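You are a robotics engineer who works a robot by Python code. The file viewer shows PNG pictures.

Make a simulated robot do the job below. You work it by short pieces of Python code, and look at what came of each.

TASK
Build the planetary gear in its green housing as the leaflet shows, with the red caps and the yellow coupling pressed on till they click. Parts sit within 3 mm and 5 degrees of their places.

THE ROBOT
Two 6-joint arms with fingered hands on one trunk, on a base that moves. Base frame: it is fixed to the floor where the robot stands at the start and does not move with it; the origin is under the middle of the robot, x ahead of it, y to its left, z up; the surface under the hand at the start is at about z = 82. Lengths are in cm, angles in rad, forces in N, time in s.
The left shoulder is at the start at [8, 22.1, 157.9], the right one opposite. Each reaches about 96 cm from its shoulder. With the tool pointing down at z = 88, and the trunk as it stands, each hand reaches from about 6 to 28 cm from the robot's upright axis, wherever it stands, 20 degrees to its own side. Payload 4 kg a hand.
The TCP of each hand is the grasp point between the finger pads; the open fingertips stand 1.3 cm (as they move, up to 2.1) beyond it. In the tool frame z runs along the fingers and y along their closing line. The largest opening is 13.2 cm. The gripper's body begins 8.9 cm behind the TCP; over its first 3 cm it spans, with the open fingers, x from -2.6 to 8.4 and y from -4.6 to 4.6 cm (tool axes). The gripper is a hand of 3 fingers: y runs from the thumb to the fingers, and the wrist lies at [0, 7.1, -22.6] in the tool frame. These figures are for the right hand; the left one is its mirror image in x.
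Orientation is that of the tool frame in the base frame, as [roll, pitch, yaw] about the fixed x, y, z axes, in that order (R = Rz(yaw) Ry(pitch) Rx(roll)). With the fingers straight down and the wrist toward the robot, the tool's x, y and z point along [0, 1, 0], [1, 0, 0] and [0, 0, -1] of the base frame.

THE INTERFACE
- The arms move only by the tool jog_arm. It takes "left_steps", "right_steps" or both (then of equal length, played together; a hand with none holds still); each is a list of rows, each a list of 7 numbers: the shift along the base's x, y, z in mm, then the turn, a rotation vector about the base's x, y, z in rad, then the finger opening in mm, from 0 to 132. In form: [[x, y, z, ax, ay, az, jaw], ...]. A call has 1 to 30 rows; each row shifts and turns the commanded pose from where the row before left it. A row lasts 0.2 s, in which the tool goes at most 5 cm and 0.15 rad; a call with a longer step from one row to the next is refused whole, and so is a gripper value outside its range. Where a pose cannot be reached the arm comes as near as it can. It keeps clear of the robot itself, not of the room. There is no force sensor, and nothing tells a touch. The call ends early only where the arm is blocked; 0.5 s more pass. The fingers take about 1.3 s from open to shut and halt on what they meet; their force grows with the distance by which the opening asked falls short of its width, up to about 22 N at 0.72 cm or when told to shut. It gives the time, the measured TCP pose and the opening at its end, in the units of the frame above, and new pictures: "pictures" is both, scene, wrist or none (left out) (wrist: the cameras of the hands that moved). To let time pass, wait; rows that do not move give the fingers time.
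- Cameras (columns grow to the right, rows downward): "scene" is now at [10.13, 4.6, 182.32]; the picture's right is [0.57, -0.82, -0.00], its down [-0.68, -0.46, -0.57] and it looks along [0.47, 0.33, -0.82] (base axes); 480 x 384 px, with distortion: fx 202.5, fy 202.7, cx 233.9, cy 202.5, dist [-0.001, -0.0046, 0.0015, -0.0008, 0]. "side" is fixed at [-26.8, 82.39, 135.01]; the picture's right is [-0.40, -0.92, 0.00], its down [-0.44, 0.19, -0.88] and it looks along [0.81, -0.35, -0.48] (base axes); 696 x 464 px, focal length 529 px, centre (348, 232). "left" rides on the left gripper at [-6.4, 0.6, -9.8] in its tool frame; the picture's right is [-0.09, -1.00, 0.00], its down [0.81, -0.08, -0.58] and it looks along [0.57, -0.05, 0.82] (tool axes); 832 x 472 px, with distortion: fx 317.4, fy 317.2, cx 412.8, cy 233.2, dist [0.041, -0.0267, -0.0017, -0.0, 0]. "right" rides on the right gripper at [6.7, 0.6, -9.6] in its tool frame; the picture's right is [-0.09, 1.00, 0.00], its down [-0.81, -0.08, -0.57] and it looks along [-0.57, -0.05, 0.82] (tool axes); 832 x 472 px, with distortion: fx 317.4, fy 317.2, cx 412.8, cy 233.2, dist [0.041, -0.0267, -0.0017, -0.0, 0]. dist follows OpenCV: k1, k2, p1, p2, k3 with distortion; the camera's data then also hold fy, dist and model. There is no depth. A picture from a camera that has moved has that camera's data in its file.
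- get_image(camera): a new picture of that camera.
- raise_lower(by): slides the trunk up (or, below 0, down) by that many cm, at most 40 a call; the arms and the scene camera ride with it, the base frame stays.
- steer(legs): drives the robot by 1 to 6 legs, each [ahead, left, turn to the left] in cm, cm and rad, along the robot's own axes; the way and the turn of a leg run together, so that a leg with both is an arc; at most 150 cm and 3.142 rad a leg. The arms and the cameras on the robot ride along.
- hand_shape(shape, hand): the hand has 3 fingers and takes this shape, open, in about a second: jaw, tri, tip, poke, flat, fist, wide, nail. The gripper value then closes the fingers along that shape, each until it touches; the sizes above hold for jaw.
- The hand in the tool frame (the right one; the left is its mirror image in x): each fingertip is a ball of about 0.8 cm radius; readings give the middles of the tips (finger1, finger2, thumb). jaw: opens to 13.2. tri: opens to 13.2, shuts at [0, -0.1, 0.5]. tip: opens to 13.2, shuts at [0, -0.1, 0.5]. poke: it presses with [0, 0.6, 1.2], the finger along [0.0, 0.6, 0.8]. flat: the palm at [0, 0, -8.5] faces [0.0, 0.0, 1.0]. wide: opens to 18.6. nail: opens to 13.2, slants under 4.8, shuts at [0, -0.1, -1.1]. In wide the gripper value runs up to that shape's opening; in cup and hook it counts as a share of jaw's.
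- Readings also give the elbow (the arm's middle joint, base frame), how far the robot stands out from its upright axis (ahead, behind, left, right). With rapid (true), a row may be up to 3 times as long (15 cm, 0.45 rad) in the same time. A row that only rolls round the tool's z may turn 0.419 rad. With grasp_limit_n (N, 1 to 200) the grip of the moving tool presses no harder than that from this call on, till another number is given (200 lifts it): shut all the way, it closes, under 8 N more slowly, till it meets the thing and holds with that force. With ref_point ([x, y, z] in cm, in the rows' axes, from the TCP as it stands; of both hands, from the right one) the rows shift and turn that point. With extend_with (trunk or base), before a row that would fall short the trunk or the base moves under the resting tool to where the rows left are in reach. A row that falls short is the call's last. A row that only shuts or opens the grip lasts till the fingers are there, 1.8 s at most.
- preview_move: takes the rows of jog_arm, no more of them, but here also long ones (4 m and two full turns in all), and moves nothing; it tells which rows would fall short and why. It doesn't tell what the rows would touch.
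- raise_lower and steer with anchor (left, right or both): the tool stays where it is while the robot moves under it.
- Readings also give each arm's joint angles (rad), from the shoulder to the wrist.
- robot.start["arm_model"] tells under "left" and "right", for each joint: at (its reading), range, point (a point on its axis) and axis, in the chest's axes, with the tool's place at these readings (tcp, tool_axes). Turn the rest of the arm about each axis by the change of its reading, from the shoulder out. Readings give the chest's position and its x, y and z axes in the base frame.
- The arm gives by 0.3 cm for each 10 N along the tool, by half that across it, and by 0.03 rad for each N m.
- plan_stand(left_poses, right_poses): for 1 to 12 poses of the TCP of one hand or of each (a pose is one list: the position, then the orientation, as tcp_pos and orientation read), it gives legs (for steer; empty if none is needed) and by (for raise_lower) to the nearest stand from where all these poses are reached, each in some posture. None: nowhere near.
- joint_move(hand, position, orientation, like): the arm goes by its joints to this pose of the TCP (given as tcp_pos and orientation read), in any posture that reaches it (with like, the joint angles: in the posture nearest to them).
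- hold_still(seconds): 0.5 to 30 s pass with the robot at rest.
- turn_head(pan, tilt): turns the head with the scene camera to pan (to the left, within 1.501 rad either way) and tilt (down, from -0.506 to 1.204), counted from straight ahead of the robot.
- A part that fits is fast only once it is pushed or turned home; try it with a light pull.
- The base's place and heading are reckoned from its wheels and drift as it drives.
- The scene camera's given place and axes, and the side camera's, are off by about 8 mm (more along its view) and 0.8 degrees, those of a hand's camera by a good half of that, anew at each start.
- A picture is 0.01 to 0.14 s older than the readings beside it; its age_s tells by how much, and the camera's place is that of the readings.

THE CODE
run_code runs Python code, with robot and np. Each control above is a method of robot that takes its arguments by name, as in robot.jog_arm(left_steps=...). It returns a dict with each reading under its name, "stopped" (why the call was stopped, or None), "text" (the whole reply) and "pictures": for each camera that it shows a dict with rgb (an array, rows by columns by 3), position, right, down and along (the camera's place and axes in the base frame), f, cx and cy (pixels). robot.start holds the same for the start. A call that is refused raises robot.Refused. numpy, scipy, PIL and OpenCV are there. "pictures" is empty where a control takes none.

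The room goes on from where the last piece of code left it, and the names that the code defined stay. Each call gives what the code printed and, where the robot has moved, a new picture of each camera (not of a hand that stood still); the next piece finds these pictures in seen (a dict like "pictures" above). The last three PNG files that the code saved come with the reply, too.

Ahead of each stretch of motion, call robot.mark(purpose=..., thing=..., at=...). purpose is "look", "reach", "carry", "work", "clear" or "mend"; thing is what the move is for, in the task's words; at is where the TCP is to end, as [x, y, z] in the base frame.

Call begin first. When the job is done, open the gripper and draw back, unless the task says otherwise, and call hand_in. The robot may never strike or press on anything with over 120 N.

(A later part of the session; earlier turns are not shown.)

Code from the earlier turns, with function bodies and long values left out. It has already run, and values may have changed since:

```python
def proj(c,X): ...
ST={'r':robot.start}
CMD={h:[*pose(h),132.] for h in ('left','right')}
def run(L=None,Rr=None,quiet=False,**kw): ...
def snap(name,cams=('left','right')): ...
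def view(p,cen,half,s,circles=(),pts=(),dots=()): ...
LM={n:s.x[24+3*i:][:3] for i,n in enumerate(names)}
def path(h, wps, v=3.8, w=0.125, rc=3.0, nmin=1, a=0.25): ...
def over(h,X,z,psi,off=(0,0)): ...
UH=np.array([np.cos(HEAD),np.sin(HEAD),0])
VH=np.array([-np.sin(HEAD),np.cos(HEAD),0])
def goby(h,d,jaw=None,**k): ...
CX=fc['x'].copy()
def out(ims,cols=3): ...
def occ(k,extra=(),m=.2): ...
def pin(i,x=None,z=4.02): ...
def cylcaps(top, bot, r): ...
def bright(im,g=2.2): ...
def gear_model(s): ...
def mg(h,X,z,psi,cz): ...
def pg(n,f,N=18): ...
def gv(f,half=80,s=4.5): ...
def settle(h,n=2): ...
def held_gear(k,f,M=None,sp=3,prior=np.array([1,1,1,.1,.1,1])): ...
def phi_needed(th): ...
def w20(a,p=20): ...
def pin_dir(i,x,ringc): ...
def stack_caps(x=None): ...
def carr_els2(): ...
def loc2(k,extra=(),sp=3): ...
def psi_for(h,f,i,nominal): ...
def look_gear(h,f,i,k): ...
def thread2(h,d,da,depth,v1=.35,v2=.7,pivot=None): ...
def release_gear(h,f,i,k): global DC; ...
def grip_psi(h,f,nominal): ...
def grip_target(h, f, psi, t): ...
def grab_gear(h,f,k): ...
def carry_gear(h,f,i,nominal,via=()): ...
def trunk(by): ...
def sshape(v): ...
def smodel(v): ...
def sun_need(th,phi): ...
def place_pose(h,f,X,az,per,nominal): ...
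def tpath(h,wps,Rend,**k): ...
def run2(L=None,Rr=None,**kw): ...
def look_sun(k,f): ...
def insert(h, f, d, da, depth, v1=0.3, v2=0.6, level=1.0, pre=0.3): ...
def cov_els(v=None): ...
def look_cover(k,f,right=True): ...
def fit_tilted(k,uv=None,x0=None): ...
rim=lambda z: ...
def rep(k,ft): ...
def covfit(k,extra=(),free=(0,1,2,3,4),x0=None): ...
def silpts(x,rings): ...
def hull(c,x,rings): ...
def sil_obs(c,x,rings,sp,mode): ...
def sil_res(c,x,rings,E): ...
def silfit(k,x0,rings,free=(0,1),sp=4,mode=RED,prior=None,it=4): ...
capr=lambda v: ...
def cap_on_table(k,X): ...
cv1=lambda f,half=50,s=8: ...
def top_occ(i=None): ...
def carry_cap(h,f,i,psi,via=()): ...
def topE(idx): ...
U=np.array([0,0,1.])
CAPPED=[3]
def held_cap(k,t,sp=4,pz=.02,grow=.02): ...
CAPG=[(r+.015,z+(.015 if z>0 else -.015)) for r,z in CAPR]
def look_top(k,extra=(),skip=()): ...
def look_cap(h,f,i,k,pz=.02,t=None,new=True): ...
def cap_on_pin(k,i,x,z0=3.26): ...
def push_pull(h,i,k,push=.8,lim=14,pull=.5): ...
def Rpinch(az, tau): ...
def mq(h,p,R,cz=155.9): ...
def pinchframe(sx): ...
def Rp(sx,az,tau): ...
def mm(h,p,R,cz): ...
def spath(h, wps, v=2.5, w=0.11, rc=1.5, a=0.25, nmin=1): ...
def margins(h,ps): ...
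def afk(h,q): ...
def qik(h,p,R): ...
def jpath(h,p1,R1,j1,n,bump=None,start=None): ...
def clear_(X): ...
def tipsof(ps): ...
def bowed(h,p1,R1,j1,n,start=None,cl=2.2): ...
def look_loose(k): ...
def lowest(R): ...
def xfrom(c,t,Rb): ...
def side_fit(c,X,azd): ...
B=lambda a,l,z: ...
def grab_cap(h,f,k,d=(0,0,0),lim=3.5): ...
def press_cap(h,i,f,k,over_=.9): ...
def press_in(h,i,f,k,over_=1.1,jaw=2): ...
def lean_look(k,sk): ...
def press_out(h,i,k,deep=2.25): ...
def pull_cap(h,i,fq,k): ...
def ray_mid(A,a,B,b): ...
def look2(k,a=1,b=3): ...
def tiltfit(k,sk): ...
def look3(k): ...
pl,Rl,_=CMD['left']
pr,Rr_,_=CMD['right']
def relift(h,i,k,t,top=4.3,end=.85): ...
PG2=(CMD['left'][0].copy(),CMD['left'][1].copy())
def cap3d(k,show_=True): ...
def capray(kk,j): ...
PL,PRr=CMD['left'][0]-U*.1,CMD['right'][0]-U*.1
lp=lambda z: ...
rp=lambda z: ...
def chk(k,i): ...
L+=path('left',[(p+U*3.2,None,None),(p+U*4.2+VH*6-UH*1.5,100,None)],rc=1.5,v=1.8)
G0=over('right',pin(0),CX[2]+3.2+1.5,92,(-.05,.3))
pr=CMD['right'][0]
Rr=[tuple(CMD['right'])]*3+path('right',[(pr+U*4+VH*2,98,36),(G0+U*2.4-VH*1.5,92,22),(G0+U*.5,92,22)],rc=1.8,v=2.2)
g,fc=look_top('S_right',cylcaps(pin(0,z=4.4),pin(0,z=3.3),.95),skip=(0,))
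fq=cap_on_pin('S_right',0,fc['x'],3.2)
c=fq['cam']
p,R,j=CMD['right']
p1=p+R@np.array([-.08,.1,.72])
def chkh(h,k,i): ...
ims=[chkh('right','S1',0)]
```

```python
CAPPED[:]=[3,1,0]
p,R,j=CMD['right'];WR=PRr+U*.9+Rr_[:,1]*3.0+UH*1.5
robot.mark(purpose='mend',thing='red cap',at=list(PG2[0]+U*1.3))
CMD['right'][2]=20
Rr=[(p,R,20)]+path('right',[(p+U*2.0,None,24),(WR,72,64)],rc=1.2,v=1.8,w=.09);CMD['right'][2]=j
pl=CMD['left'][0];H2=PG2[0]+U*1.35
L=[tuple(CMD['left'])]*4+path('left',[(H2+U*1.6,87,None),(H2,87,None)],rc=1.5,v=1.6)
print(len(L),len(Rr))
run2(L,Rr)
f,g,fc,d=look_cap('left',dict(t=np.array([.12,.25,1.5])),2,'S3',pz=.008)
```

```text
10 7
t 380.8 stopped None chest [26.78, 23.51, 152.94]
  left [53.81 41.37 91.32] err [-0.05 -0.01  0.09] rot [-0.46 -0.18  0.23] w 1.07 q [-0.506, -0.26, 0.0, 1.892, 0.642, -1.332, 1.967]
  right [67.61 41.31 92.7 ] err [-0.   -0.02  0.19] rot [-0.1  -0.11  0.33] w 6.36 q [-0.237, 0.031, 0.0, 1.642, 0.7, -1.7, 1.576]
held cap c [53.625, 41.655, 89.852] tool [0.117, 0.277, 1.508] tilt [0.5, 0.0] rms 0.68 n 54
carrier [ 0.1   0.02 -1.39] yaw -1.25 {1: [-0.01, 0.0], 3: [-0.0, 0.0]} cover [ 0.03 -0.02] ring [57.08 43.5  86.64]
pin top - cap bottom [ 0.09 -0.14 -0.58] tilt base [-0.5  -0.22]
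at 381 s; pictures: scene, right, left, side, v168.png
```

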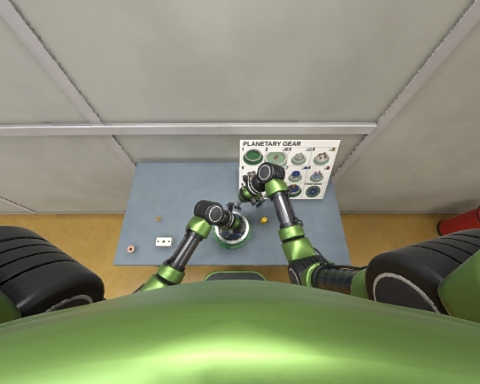

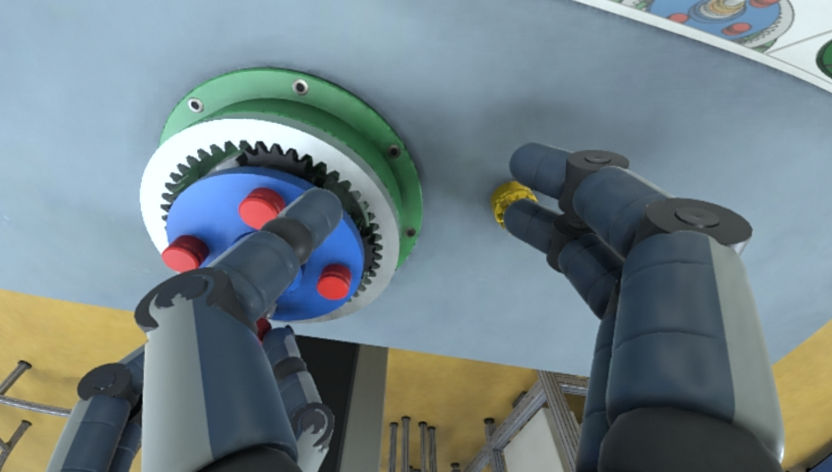

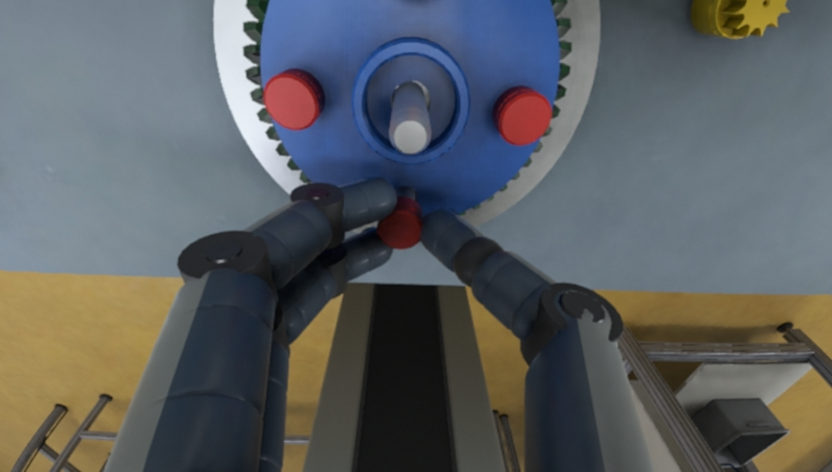

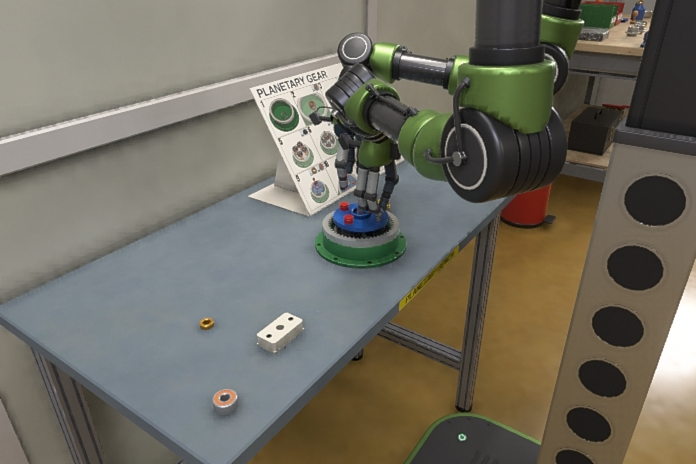

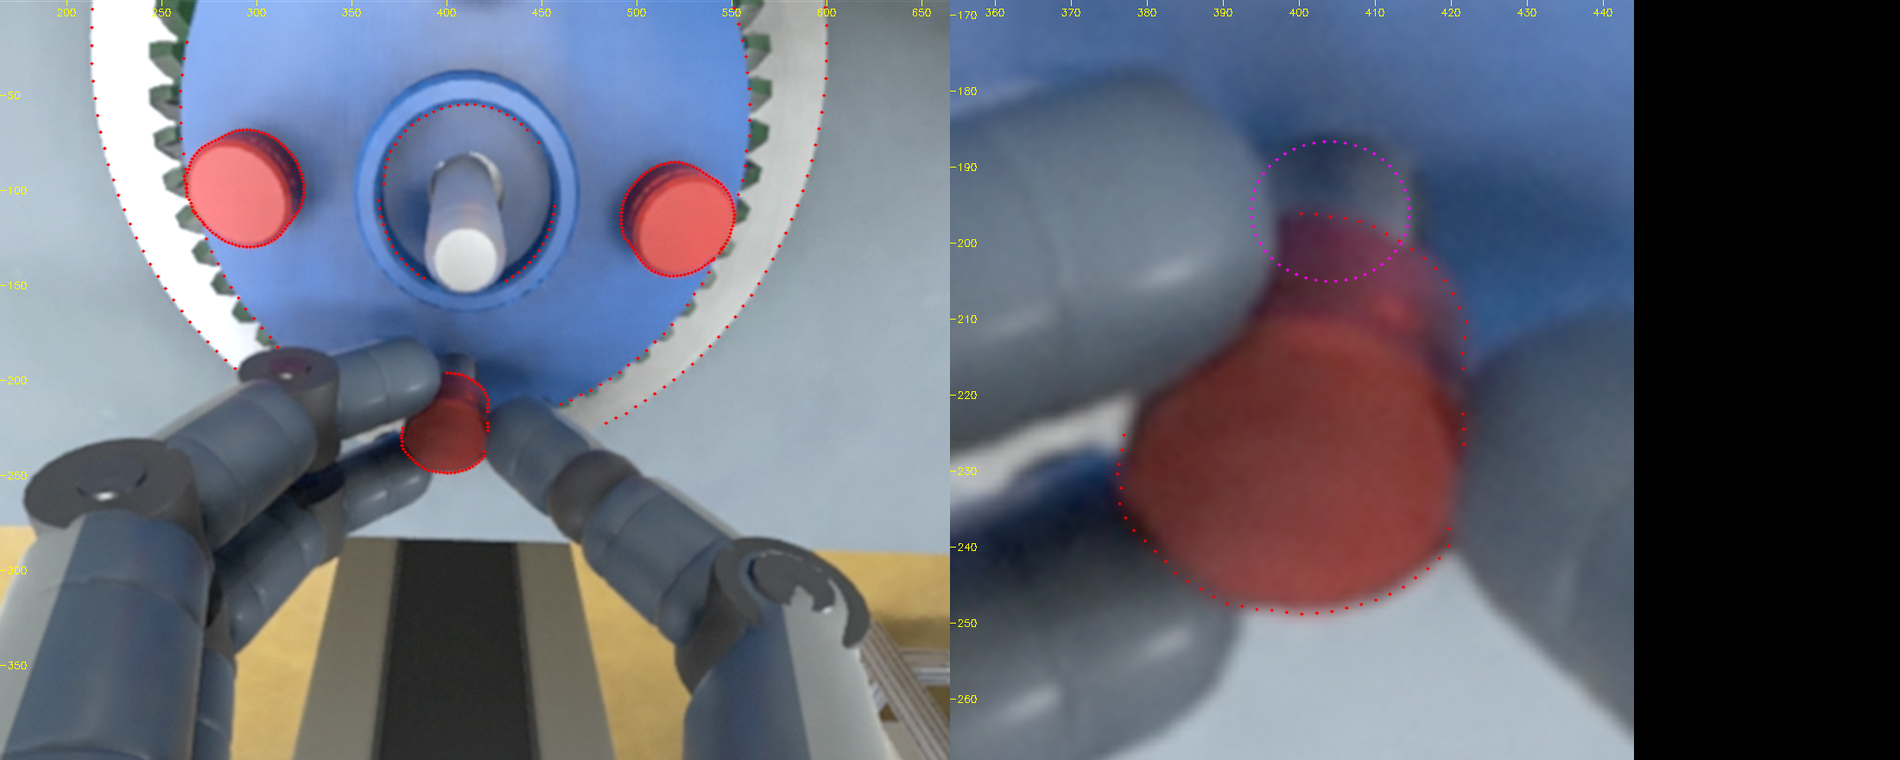

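```python
goby('left',[.09,-.14,-.45],v=.3)
f,g,fc,d=look_cap('left',f,2,'S4',pz=.008)
if np.linalg.norm(d[:2])<.13:
    goby('left',[d[0]*.7,d[1]*.7,d[2]-.85],v=.3)
    f,g,fc,d=look_cap('left',f,2,'S5',pz=.008);capray('S5_left',2)
    CX[5]=fc['x'][5];CX[:3]=LM['ring']+fc['c']-g['c']
    PG2=(CMD['left'][0].copy(),CMD['left'][1].copy())
```

```text
t 381.6 stopped None chest [26.79, 23.51, 152.93]
  left [53.9  41.18 91.12] err [-0.05 -0.06  0.34] rot [-0.46 -0.18  0.34] w 1.07 q [-0.511, -0.258, 0.0, 1.88, 0.642, -1.321, 1.963]
held cap c [53.744, 41.42, 89.606] tool [0.119, 0.279, 1.516] tilt [0.2, 0.1] rms 0.61 n 53
carrier [ 0.09  0.02 -1.39] yaw -1.18 {1: [-0.01, 0.0], 3: [-0.01, 0.0]} cover [ 0.03 -0.01] ring [57.14 43.42 86.79]
pin top - cap bottom [ 0.03  0.01 -0.19] tilt base [-0.2  -0.02]
t 382.7 stopped None chest [26.76, 23.5, 152.94]
  left [54.02 41.28 90.14] err [0.05 0.03 0.4 ] rot [-0.46 -0.18  0.34] w 1.06 q [-0.511, -0.255, 0.0, 1.848, 0.648, -1.299, 1.944]
held cap c [53.733, 41.534, 88.617] tool [0.163, 0.299, 1.523] tilt [-0.4, 0.4] rms 0.54 n 48
carrier [ 0.11  0.02 -1.39] yaw -1.12 {1: [-0.01, 0.0], 3: [-0.01, 0.0]} cover [ 0.03 -0.01] ring [57.13 43.5  86.78]
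pin top - cap bottom [ 0.05 -0.03  0.8 ] tilt base [0.22 0.53]
S5_left [-0.02  0.03] ray [-0.66 -0.01] 46 span 8.03
at 383 s; pictures: scene, left, side, v169.png, v170.png
```

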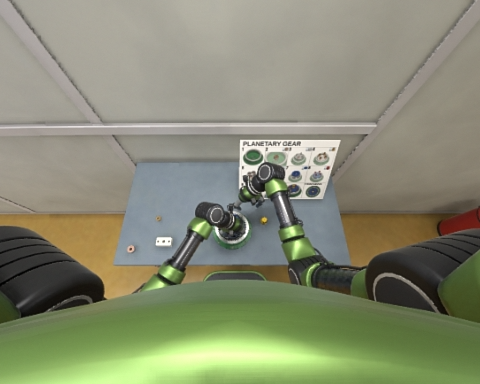

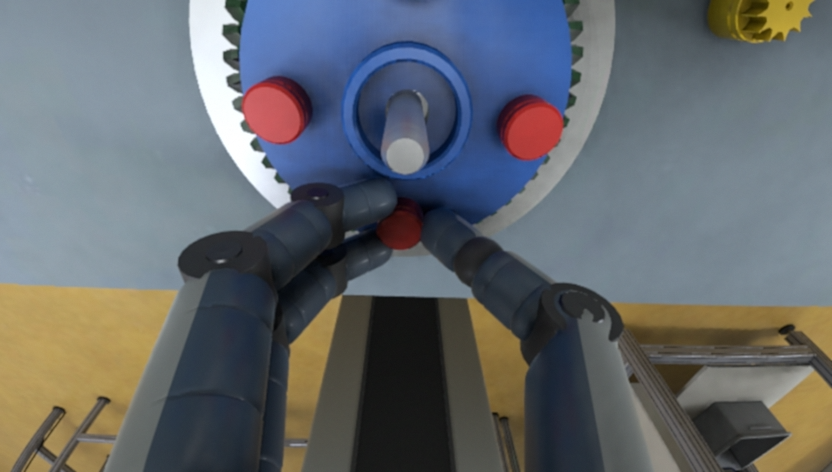

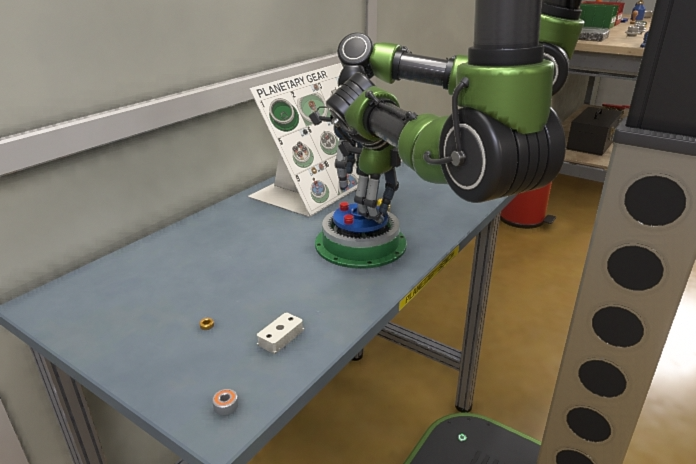

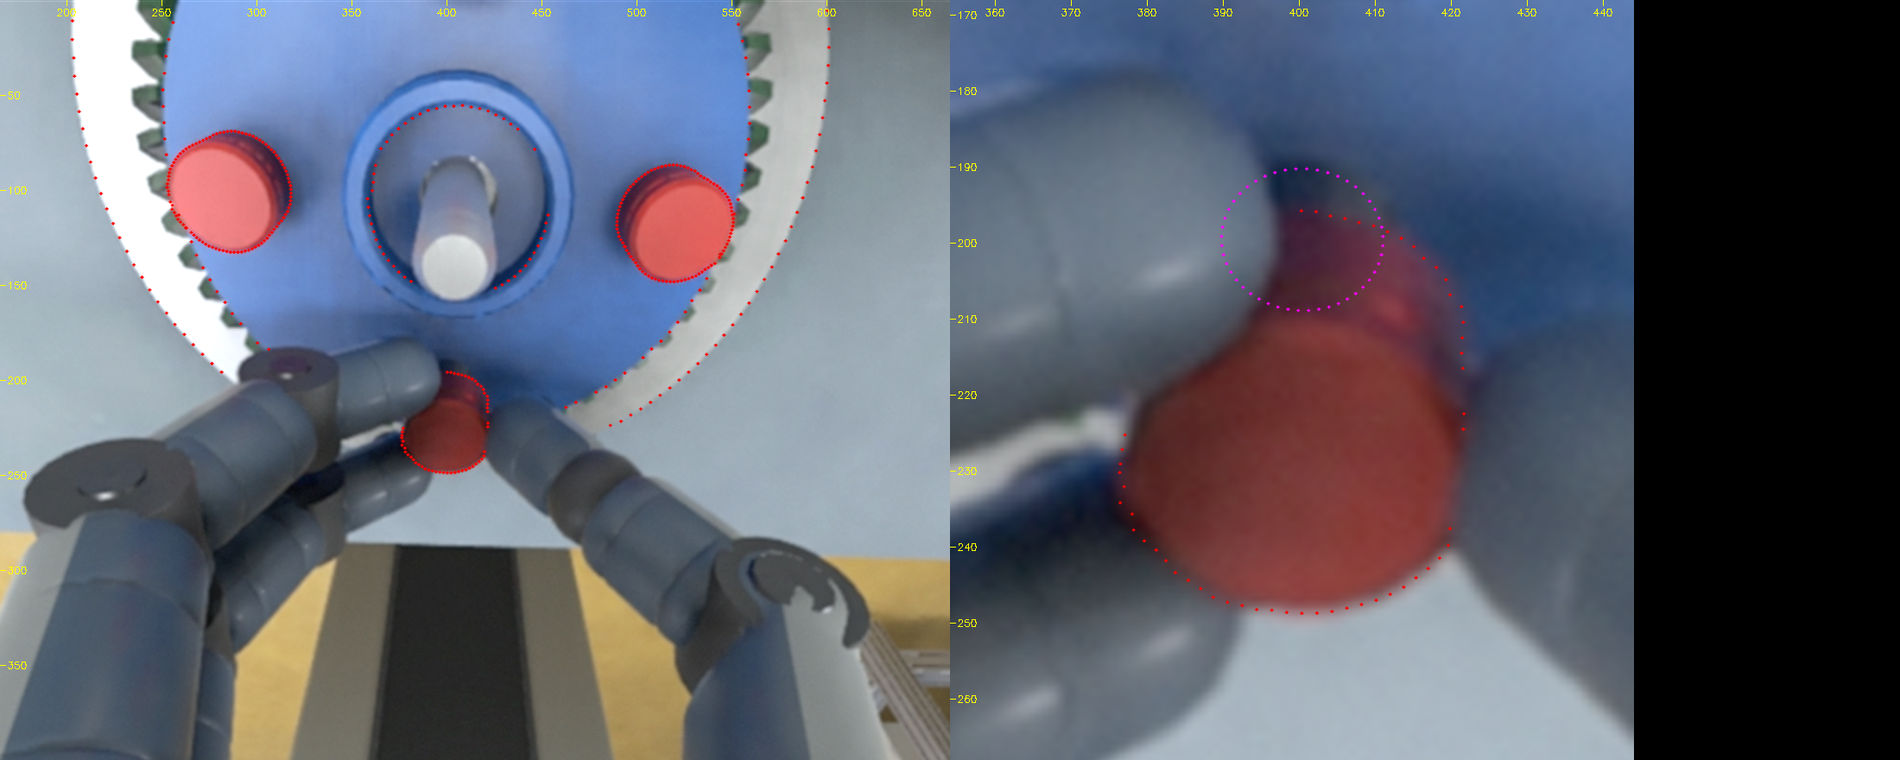

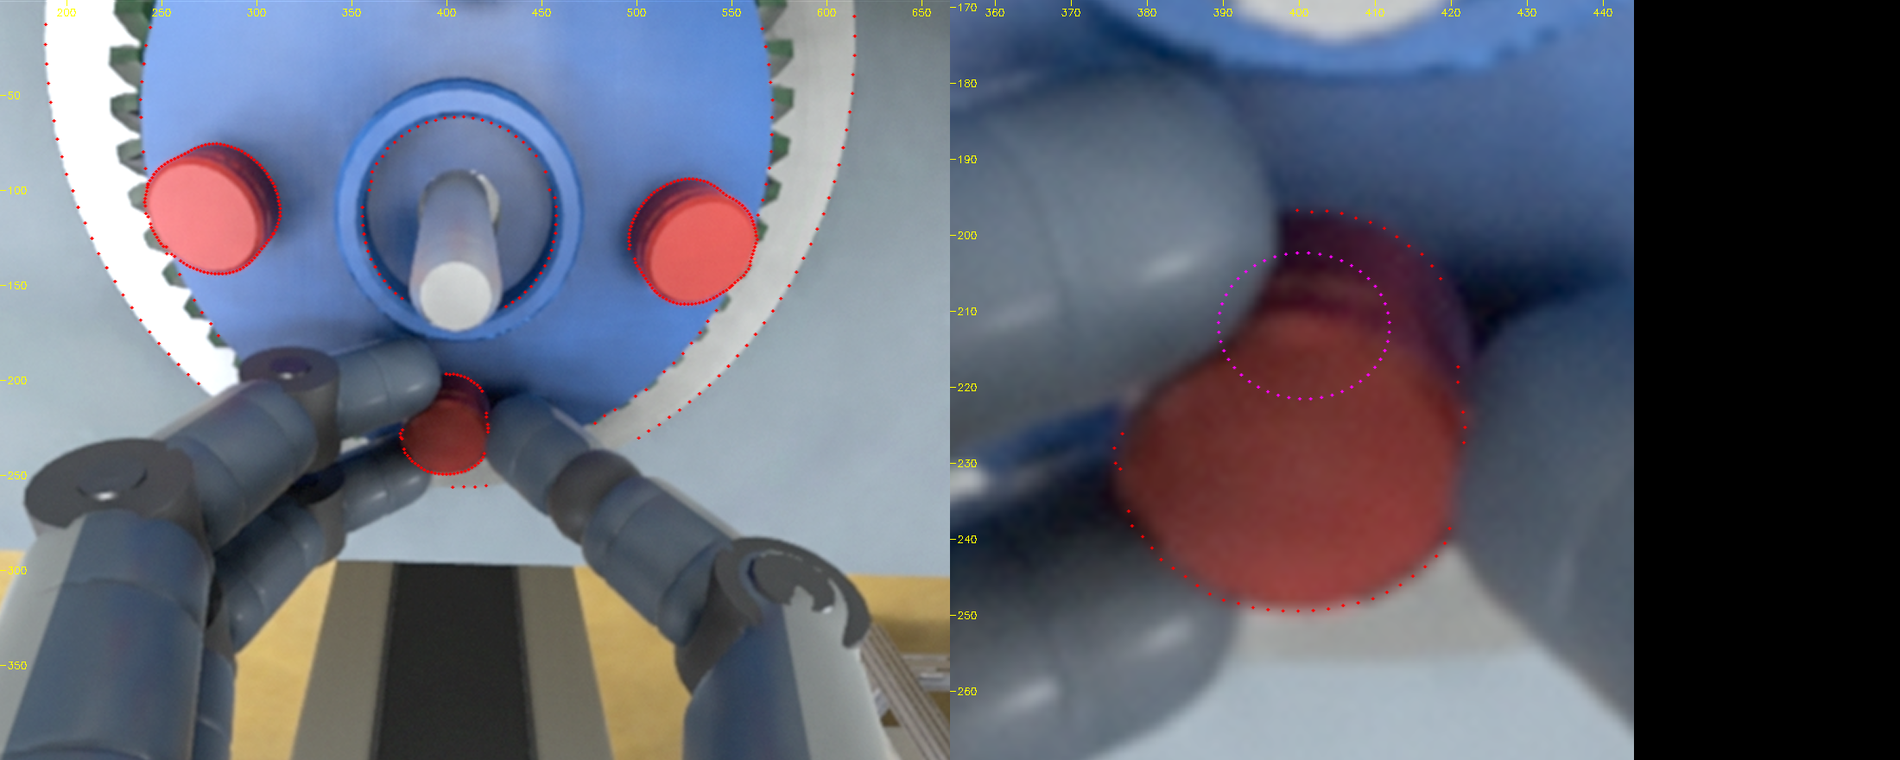

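```python
CAPPED[:]=[3,1,0,2]
p,R,j=CMD['left'];dyaw=np.radians(.7)
TL=PL+np.cross(U,pin(2,z=0)-CX[:3])*dyaw+Rl@np.array([.0,.1,0]);TR=PRr+np.cross(U,pin(0,z=0)-CX[:3])*dyaw
robot.mark(purpose='mend',thing='red cap',at=list(TL))
CMD['left'][2]=19
L=[(p,R,19)]+path('left',[(np.r_[p[:2],TL[2]+.7],None,24),(TL+U*.7,108,64),(TL+U*.1,108,64)],rc=.8,v=1.2,w=.07)
CMD['left'][2]=j
Rr=[tuple(CMD['right'])]*5+path('right',[(TR+U*.7-VH*.6,72,64),(TR+U*.1,72,64)],rc=1,v=1.3)
print(len(L),len(Rr))
run2(L,Rr,grasp_limit_n=200)
T=look3('S6');cap3d('S6')
```

```text
9 9
t 385.7 stopped None chest [26.77, 23.52, 152.93]
  left [50.27 44.34 91.76] err [-0.13  0.04  0.34] rot [-0.17 -0.2   0.2 ] w 6.29 q [-0.443, -0.407, 0.0, 2.009, 0.545, -1.136, 2.213]
  right [64.03 42.52 91.71] err [-0.   -0.03 -0.  ] rot [-0.26 -0.13  0.33] w 6.36 q [-0.328, -0.007, 0.0, 1.658, 0.696, -1.625, 1.632]
carrier [ 0.08  0.01 -1.39] yaw -0.86 {0: [-0.02, 0.01], 1: [0.0, 0.03], 2: [-0.0, -0.02], 3: [-0.0, -0.02]} cover [ 0.04 -0.02] ring [57.07 43.49 86.77]
left cap top in tool [-0.01 -4.44  1.88] by itself [ 0.01 -4.45  1.89] thumb [-0.07 -4.17  0.42]
carrier [ 0.11 -0.01 -1.39] yaw -1.60 {0: [0.0, 0.01], 1: [0.02, -0.02], 2: [-0.02, -0.01], 3: [-0.01, 0.02]} cover [ 0.04 -0.01] ring [57.12 43.44 86.73]
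right cap top in tool [-0.02 -4.41  1.91] by itself [-0.   -4.42  1.92] thumb [ 0.02 -4.11  0.46]
  S6 left cap 0 [-0.01  0.03] ray [ 0.27 -0.57] 48 span 8.07
  S6 left cap 2 [-0.03 -0.03] ray [-0.39 -0.58] 51 span 8.07
  S6 right cap 0 [0.02 0.02] ray [-0.57  0.18] 49 span 7.98
  S6 right cap 2 [-0.05 -0.  ] ray [-1.2   0.18] 29 span 7.98
S6 cap 0 ahead,left,up [ 0.    0.02 -0.02]
S6 cap 2 ahead,left,up [-0.01 -0.01  0.03]
at 386 s; pictures: scene, right, left, side, v171.png
```

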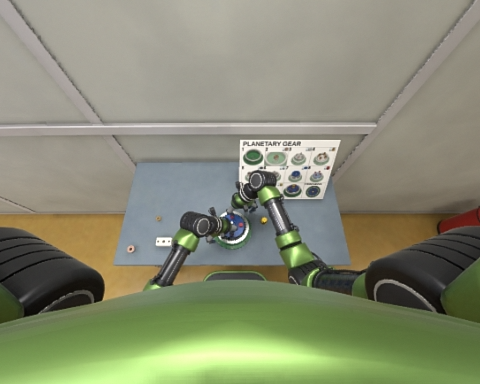

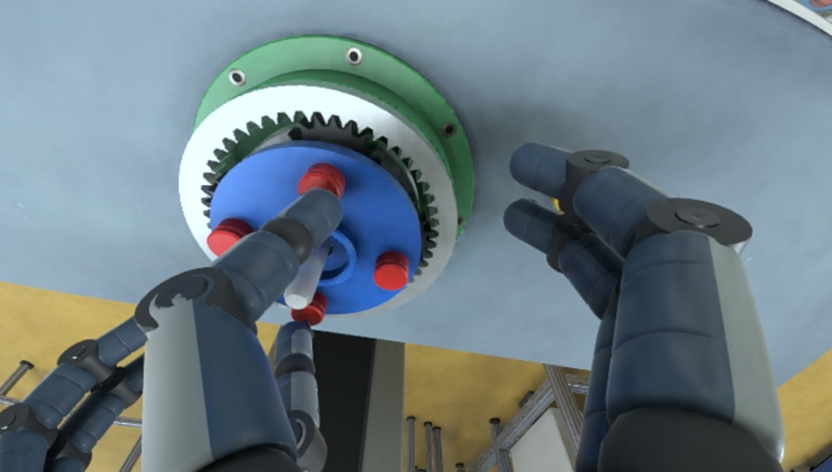

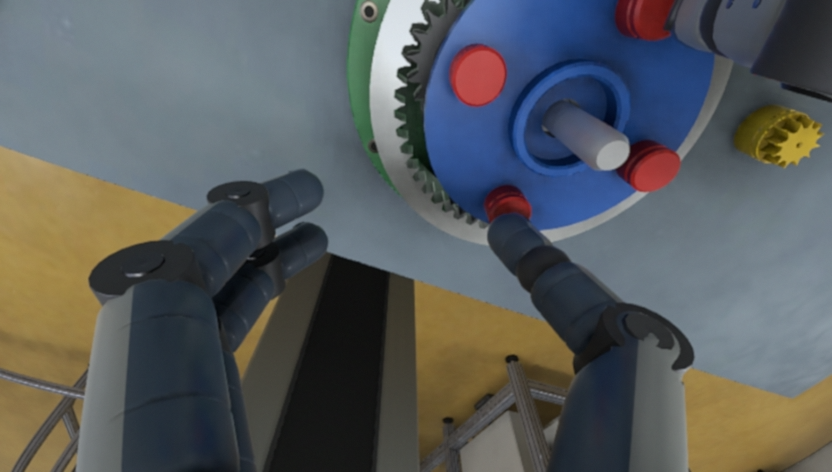

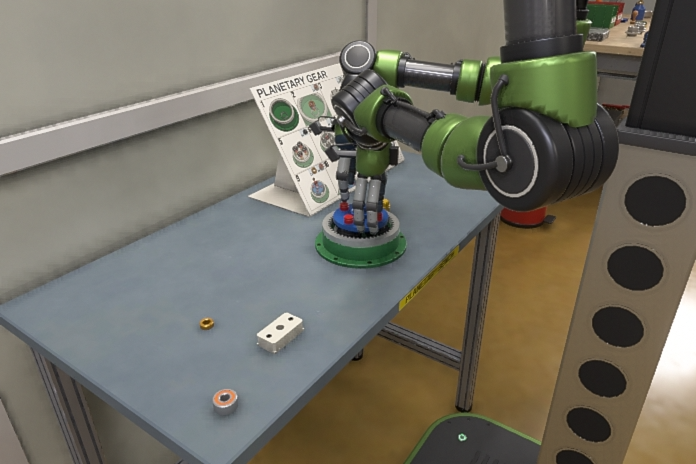

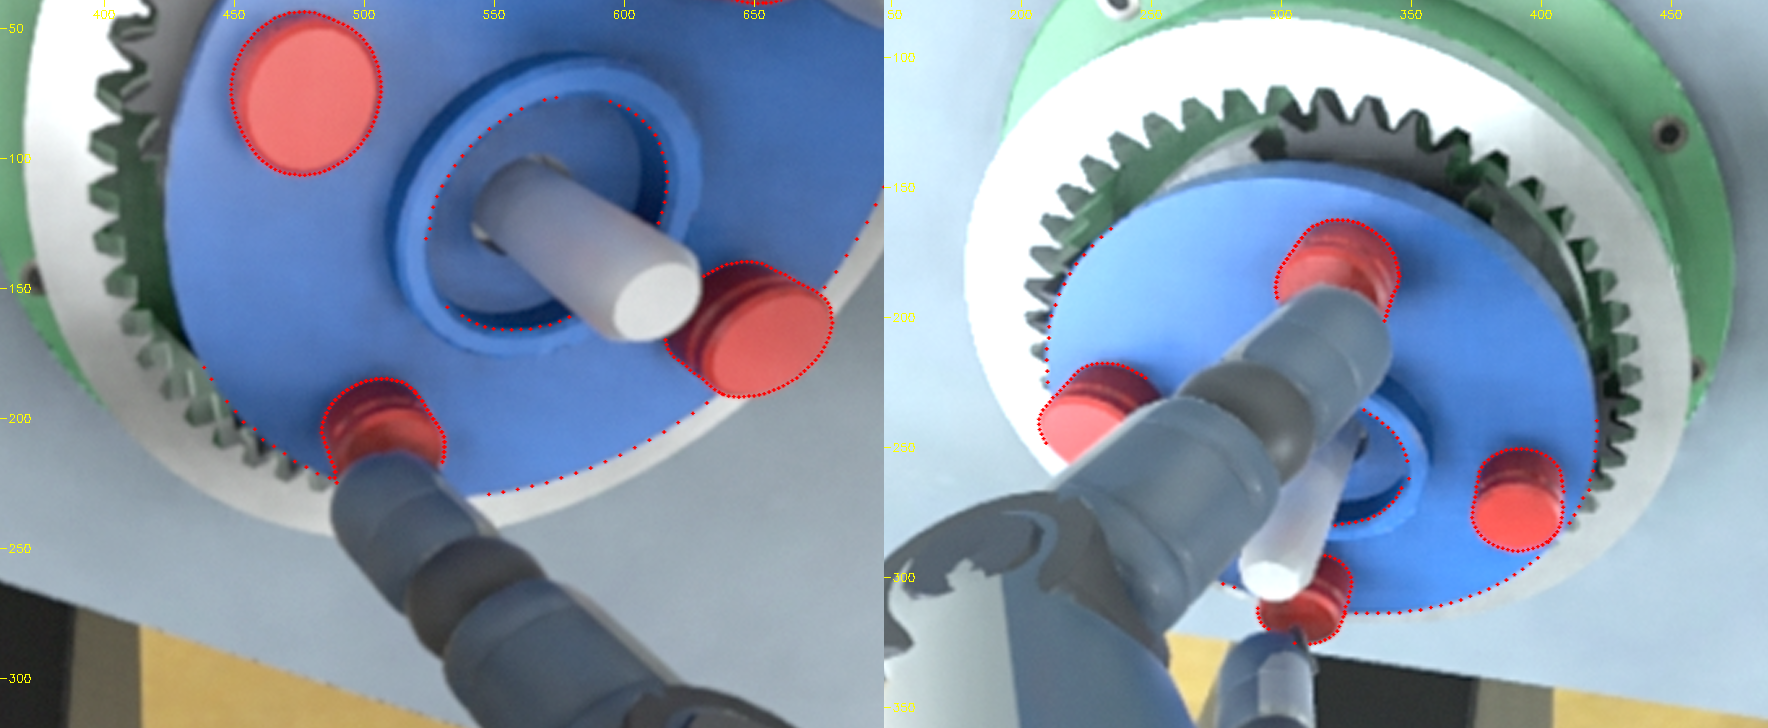

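```python
robot.mark(purpose='work',thing='red cap',at=list(CMD['left'][0]-U*.4))
PL,PRr=CMD['left'][0]-U*.15+Rl@np.array([-.08,0,0]),CMD['right'][0]-U*.15+Rr_@np.array([0,-.05,0])
lp=lambda z:(PL-U*z+Rl@np.array([0,.4,0])*np.clip((z-.2)/2.1,0,1),Rl,64)
rp=lambda z:(PRr-U*z+Rr_@np.array([.05,.08,0])*np.clip((z-.2)/2.1,0,1),Rr_,64)
zs=[.1,.35,.6,.8,.8]
run(L=[lp(z) for z in zs],Rr=[rp(z) for z in zs])
T=look3('S7');cap3d('S7')
zs=[1.1,1.4,1.4,1.4]
run(L=[lp(z) for z in zs],Rr=[rp(z) for z in zs])
T=look3('S8');cap3d('S8')
```

```text
t 387.0 stopped None chest [26.63, 23.47, 152.89]
  left [50.27 44.35 91.22] err [-0.1  -0.08  0.75] rot [-0.69 -0.89  0.25] w 6.3 q [-0.428, -0.408, 0.0, 1.988, 0.571, -1.117, 2.178]
  right [63.88 42.78 91.24] err [-0.14  0.2   0.48] rot [0.45 0.26 0.34] w 6.24 q [-0.323, -0.003, 0.0, 1.635, 0.709, -1.611, 1.613]
carrier [ 0.08  0.03 -1.39] yaw -0.98 {0: [-0.02, 0.01], 1: [-0.01, 0.01], 2: [-0.02, 0.02], 3: [0.03, -0.02]} cover [ 0.05 -0.05] ring [57.09 43.51 86.85]
left cap top in tool [ 0.04 -4.44  1.39] by itself [ 0.03 -4.41  1.4 ] thumb [-0.07 -4.17  0.42]
carrier [ 0.13  0.01 -1.39] yaw -1.54 {0: [-0.02, 0.0], 1: [-0.0, -0.03], 2: [0.05, 0.04], 3: [-0.03, 0.01]} cover [ 0.   -0.03] ring [57.1  43.51 86.77]
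right cap top in tool [ 0.03 -4.25  1.42] by itself [ 0.01 -4.27  1.43] thumb [-0.02 -4.01  0.33]
  S7 left cap 0 [-0.01  0.02] ray [ 0.28 -0.61] 44 span 8.08
  S7 left cap 2 [-0.02  0.05] ray [-0.41 -0.61] 49 span 8.08
  S7 right cap 0 [0.02 0.02] ray [-0.58  0.19] 47 span 7.98
  S7 right cap 2 [0.04 0.01] ray [-1.23  0.19] 25 span 7.98
S7 cap 0 ahead,left,up [-0.    0.02 -0.02]
S7 cap 2 ahead,left,up [-0.04  0.02 -0.06]
t 388.2 stopped None chest [26.55, 23.28, 152.93]
  left [50.32 44.31 91.08] err [ 0.04 -0.2   1.21] rot [-1.33 -2.08  0.13] w 6.29 q [-0.414, -0.414, 0.0, 1.984, 0.595, -1.103, 2.15]
  right [64.03 42.73 91.19] err [-0.02  0.15  1.03] rot [1.33 0.94 0.51] w 6.26 q [-0.312, 0.0, 0.0, 1.623, 0.726, -1.613, 1.595]
carrier [ 0.07  0.03 -1.39] yaw -0.88 {0: [-0.02, 0.01], 1: [-0.01, 0.01], 2: [-0.02, 0.02], 3: [0.03, -0.03]} cover [ 0.05 -0.04] ring [57.14 43.5  86.83]
left cap top in tool [ 0.03 -4.4   1.37] by itself [ 0.03 -4.37  1.38] thumb [-0.07 -4.17  0.42]
carrier [ 0.13  0.02 -1.39] yaw -1.44 {0: [-0.02, 0.01], 1: [0.0, -0.04], 2: [0.05, 0.04], 3: [-0.03, 0.0]} cover [ 0.01 -0.03] ring [57.17 43.54 86.78]
right cap top in tool [ 0.02 -4.28  1.44] by itself [ 0.01 -4.31  1.45] thumb [-0.02 -4.01  0.33]
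  S8 left cap 0 [-0.01  0.03] ray [ 0.29 -0.63] 45 span 8.09
  S8 left cap 2 [-0.02  0.05] ray [-0.4  -0.63] 49 span 8.09
  S8 right cap 0 [0.02 0.03] ray [-0.59  0.21] 49 span 7.97
  S8 right cap 2 [0.03 0.01] ray [-1.24  0.2 ] 25 span 7.97
S8 cap 0 ahead,left,up [ 0.    0.03 -0.01]
S8 cap 2 ahead,left,up [-0.04  0.02 -0.06]
at 388 s; pictures: scene, right, left, side, v172.png, v173.png
```

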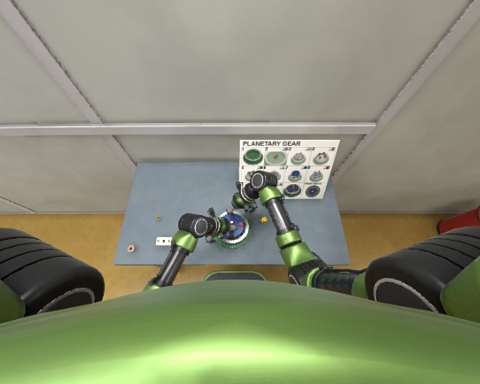

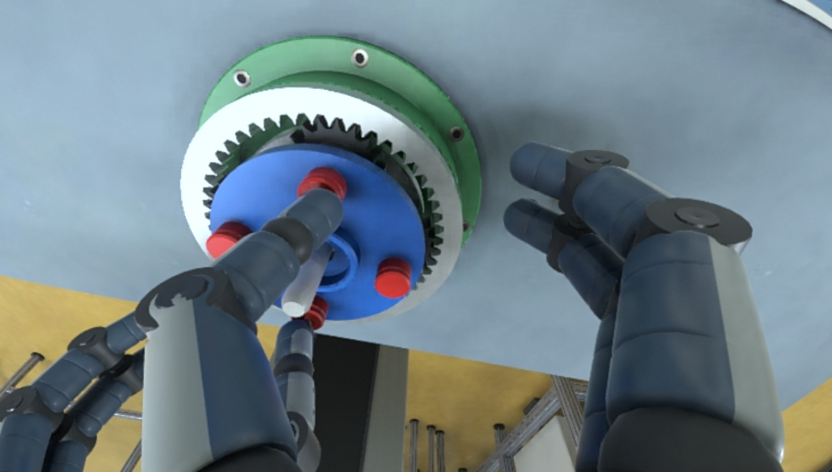

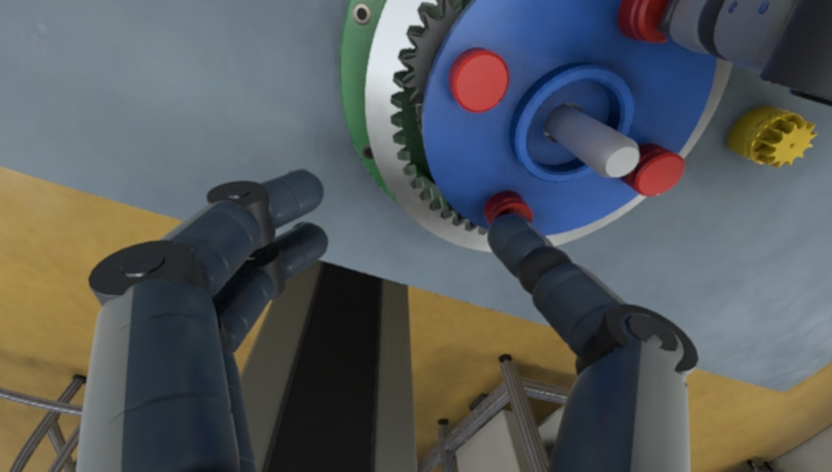

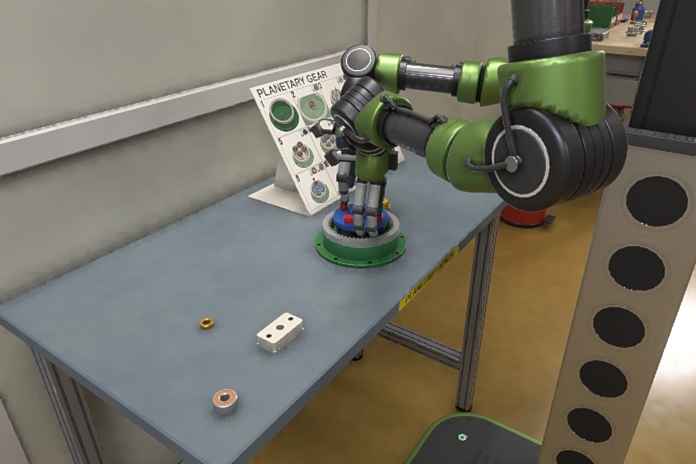

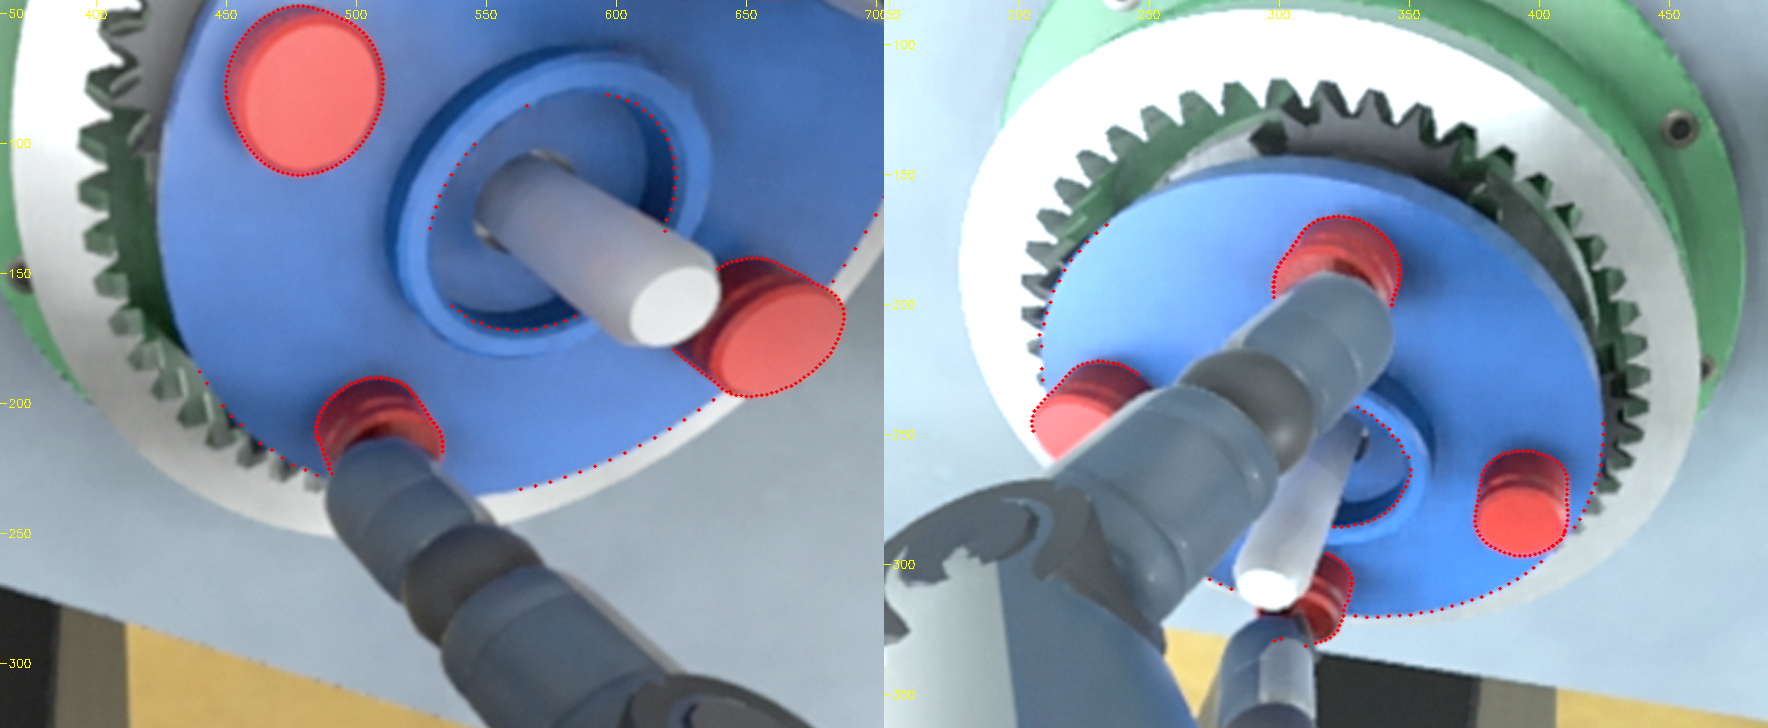

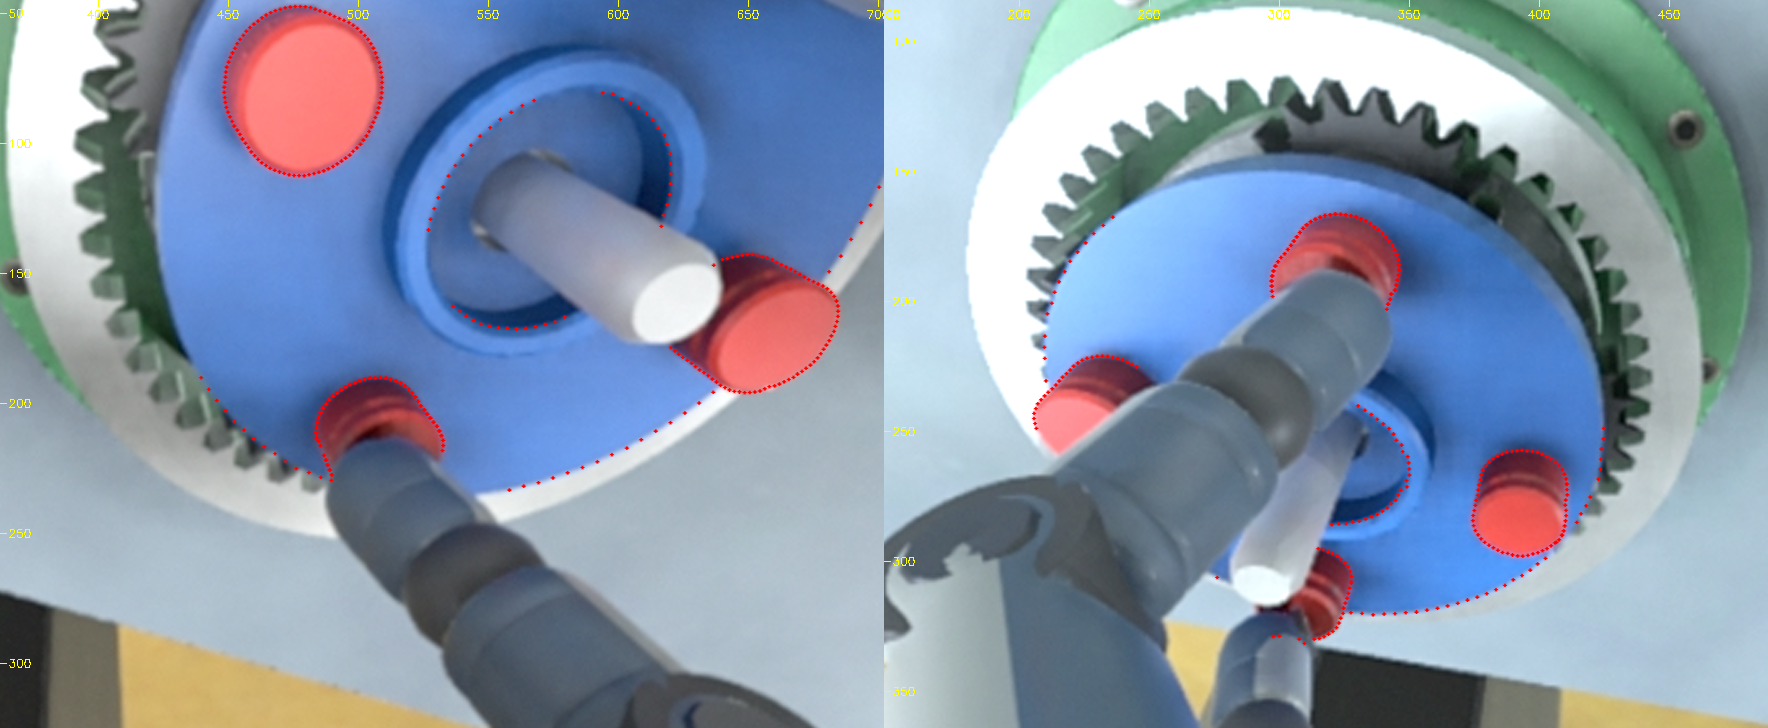

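```python
p2,R2=PG2;p2=p2+np.cross(U,pin(2,z=0)-CX[:3])*np.radians(.1)
robot.mark(purpose='work',thing='red cap',at=list(p2))
up=[.8,.2,-.5]
L=[lp(z) for z in up];Rr=[rp(z) for z in up]
sv={h:list(CMD[h]) for h in CMD};CMD['left']=list(L[-1]);CMD['right']=list(Rr[-1])
L+=path('left',[(np.r_[p2[:2],PL[2]+.6],87,21),(p2,87,20)],rc=.7,v=1.2,w=.07)
Rr+=path('right',[(WR,72,64)],rc=2,v=1.6)
for h in sv: CMD[h]=sv[h]
run2(L,Rr)
CAPPED[:]=[3,1,0]
ims=[chk('S9',2)]
```

```text
t 391.1 stopped None chest [26.94, 23.58, 152.96]
  left [54.   41.25 90.1 ] err [0.03 0.01 0.36] rot [-0.13 -0.2   0.11] w 1.98 q [-0.513, -0.253, 0.0, 1.845, 0.646, -1.295, 1.943]
  right [67.53 41.47 92.59] err [-0.08  0.14  0.08] rot [-0.02 -0.03  0.33] w 6.35 q [-0.239, 0.031, 0.0, 1.642, 0.7, -1.698, 1.576]
carrier [ 0.11  0.02 -1.39] yaw -0.86 {1: [-0.01, 0.0], 3: [-0.01, 0.0]} cover [ 0.03 -0.01] ring [57.11 43.54 86.8 ]
S9_left [0.02 0.04] ray [-0.66 -0.  ] 71 span 8.03
home in tool [0.21 0.27 1.45] cap px [398.3  225.45]
at 391 s; pictures: scene, right, left, side
```

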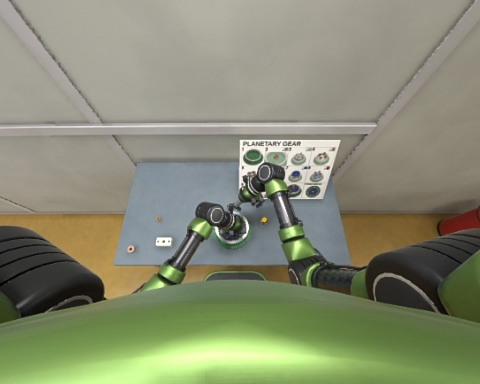

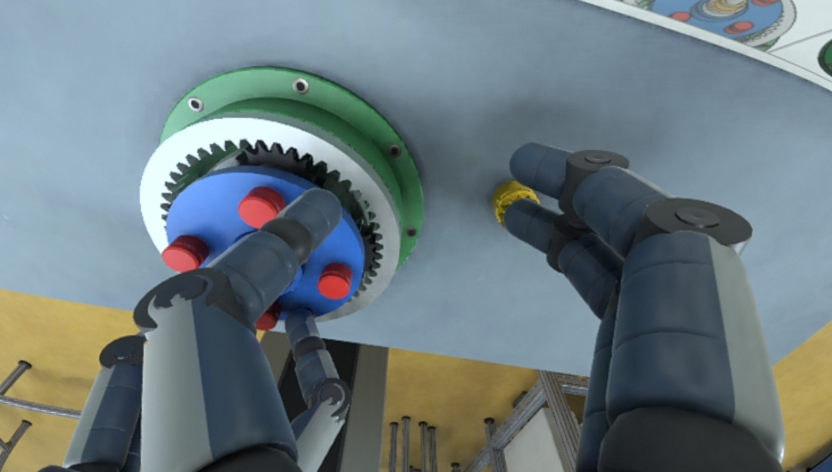

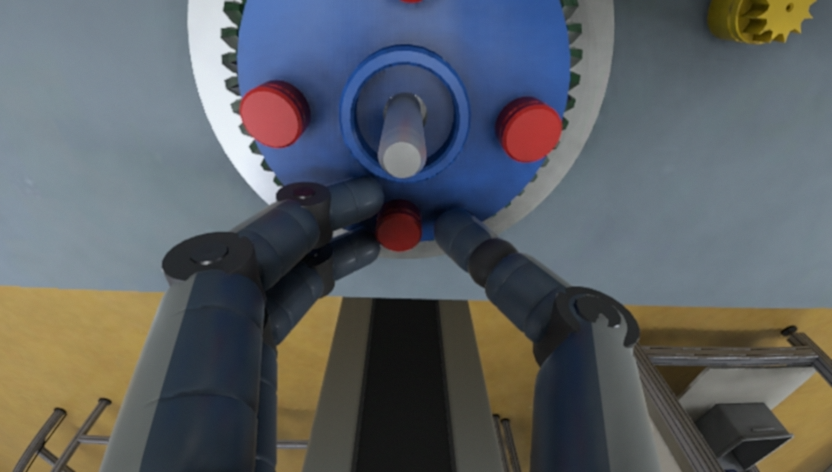

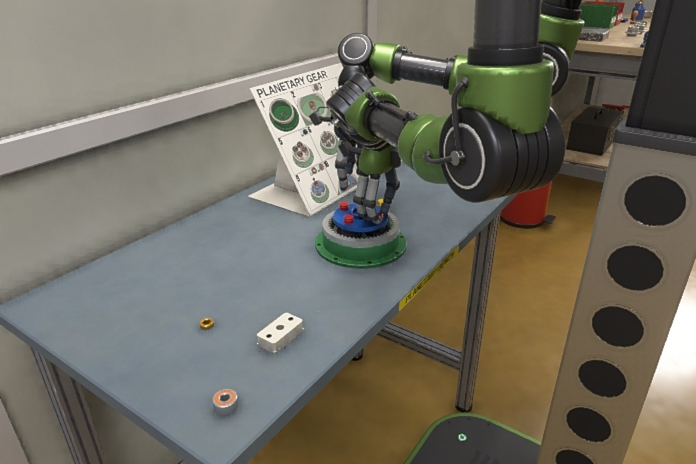

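```python
p,R,j=CMD['left']
robot.mark(purpose='work',thing='red cap',at=list(p+U*.7))
run(L=[(p,R,0),(p,R,0)],grasp_limit_n=2);print(ST['r']['left_fingertips'])
ims=[chk('T1',2)]
run(L=[(p+U*.25,R,0),(p+U*.5,R,0),(p+U*.7,R,0)]);print(ST['r']['left_fingertips'])
ims.append(chk('T2',2));out(ims,2)
```

```text
t 392.2 stopped None chest [26.93, 23.6, 152.95]
  left [53.99 41.29 90.11] err [0.02 0.05 0.37] rot [-0.13 -0.2   0.23] w 0.87 q [-0.513, -0.253, 0.0, 1.847, 0.646, -1.295, 1.943]
[[-1.11, 1.18, 0.53], [1.16, 1.41, 0.49], [0.03, -1.44, 0.47]]
carrier [ 0.11  0.01 -1.39] yaw -0.74 {1: [-0.01, 0.0], 3: [-0.01, 0.0]} cover [ 0.03 -0.01] ring [57.11 43.54 86.8 ]
T1_left [0.03 0.05] ray [-0.66 -0.  ] 47 span 8.03
home in tool [0.22 0.23 1.47] cap px [399.14 225.32]
t 393.4 stopped None chest [26.94, 23.59, 152.96]
  left [54.11 41.33 90.61] err [0.14 0.09 0.17] rot [-0.13 -0.2   0.23] w 0.92 q [-0.513, -0.257, 0.0, 1.866, 0.642, -1.311, 1.955]
[[-1.11, 1.18, 0.53], [1.19, 1.43, 0.53], [0.06, -1.31, 0.4]]
carrier [ 0.1   0.01 -1.39] yaw -0.74 {1: [-0.01, 0.0], 3: [-0.01, 0.0]} cover [ 0.03 -0.01] ring [57.21 43.51 86.68]
T2_left [0.04 0.06] ray [-0.62 -0.  ] 34 span 8.03
home in tool [0.2  0.22 2.09] cap px [399.4  216.44]
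at 393 s; pictures: scene, left, side, v174.png
```

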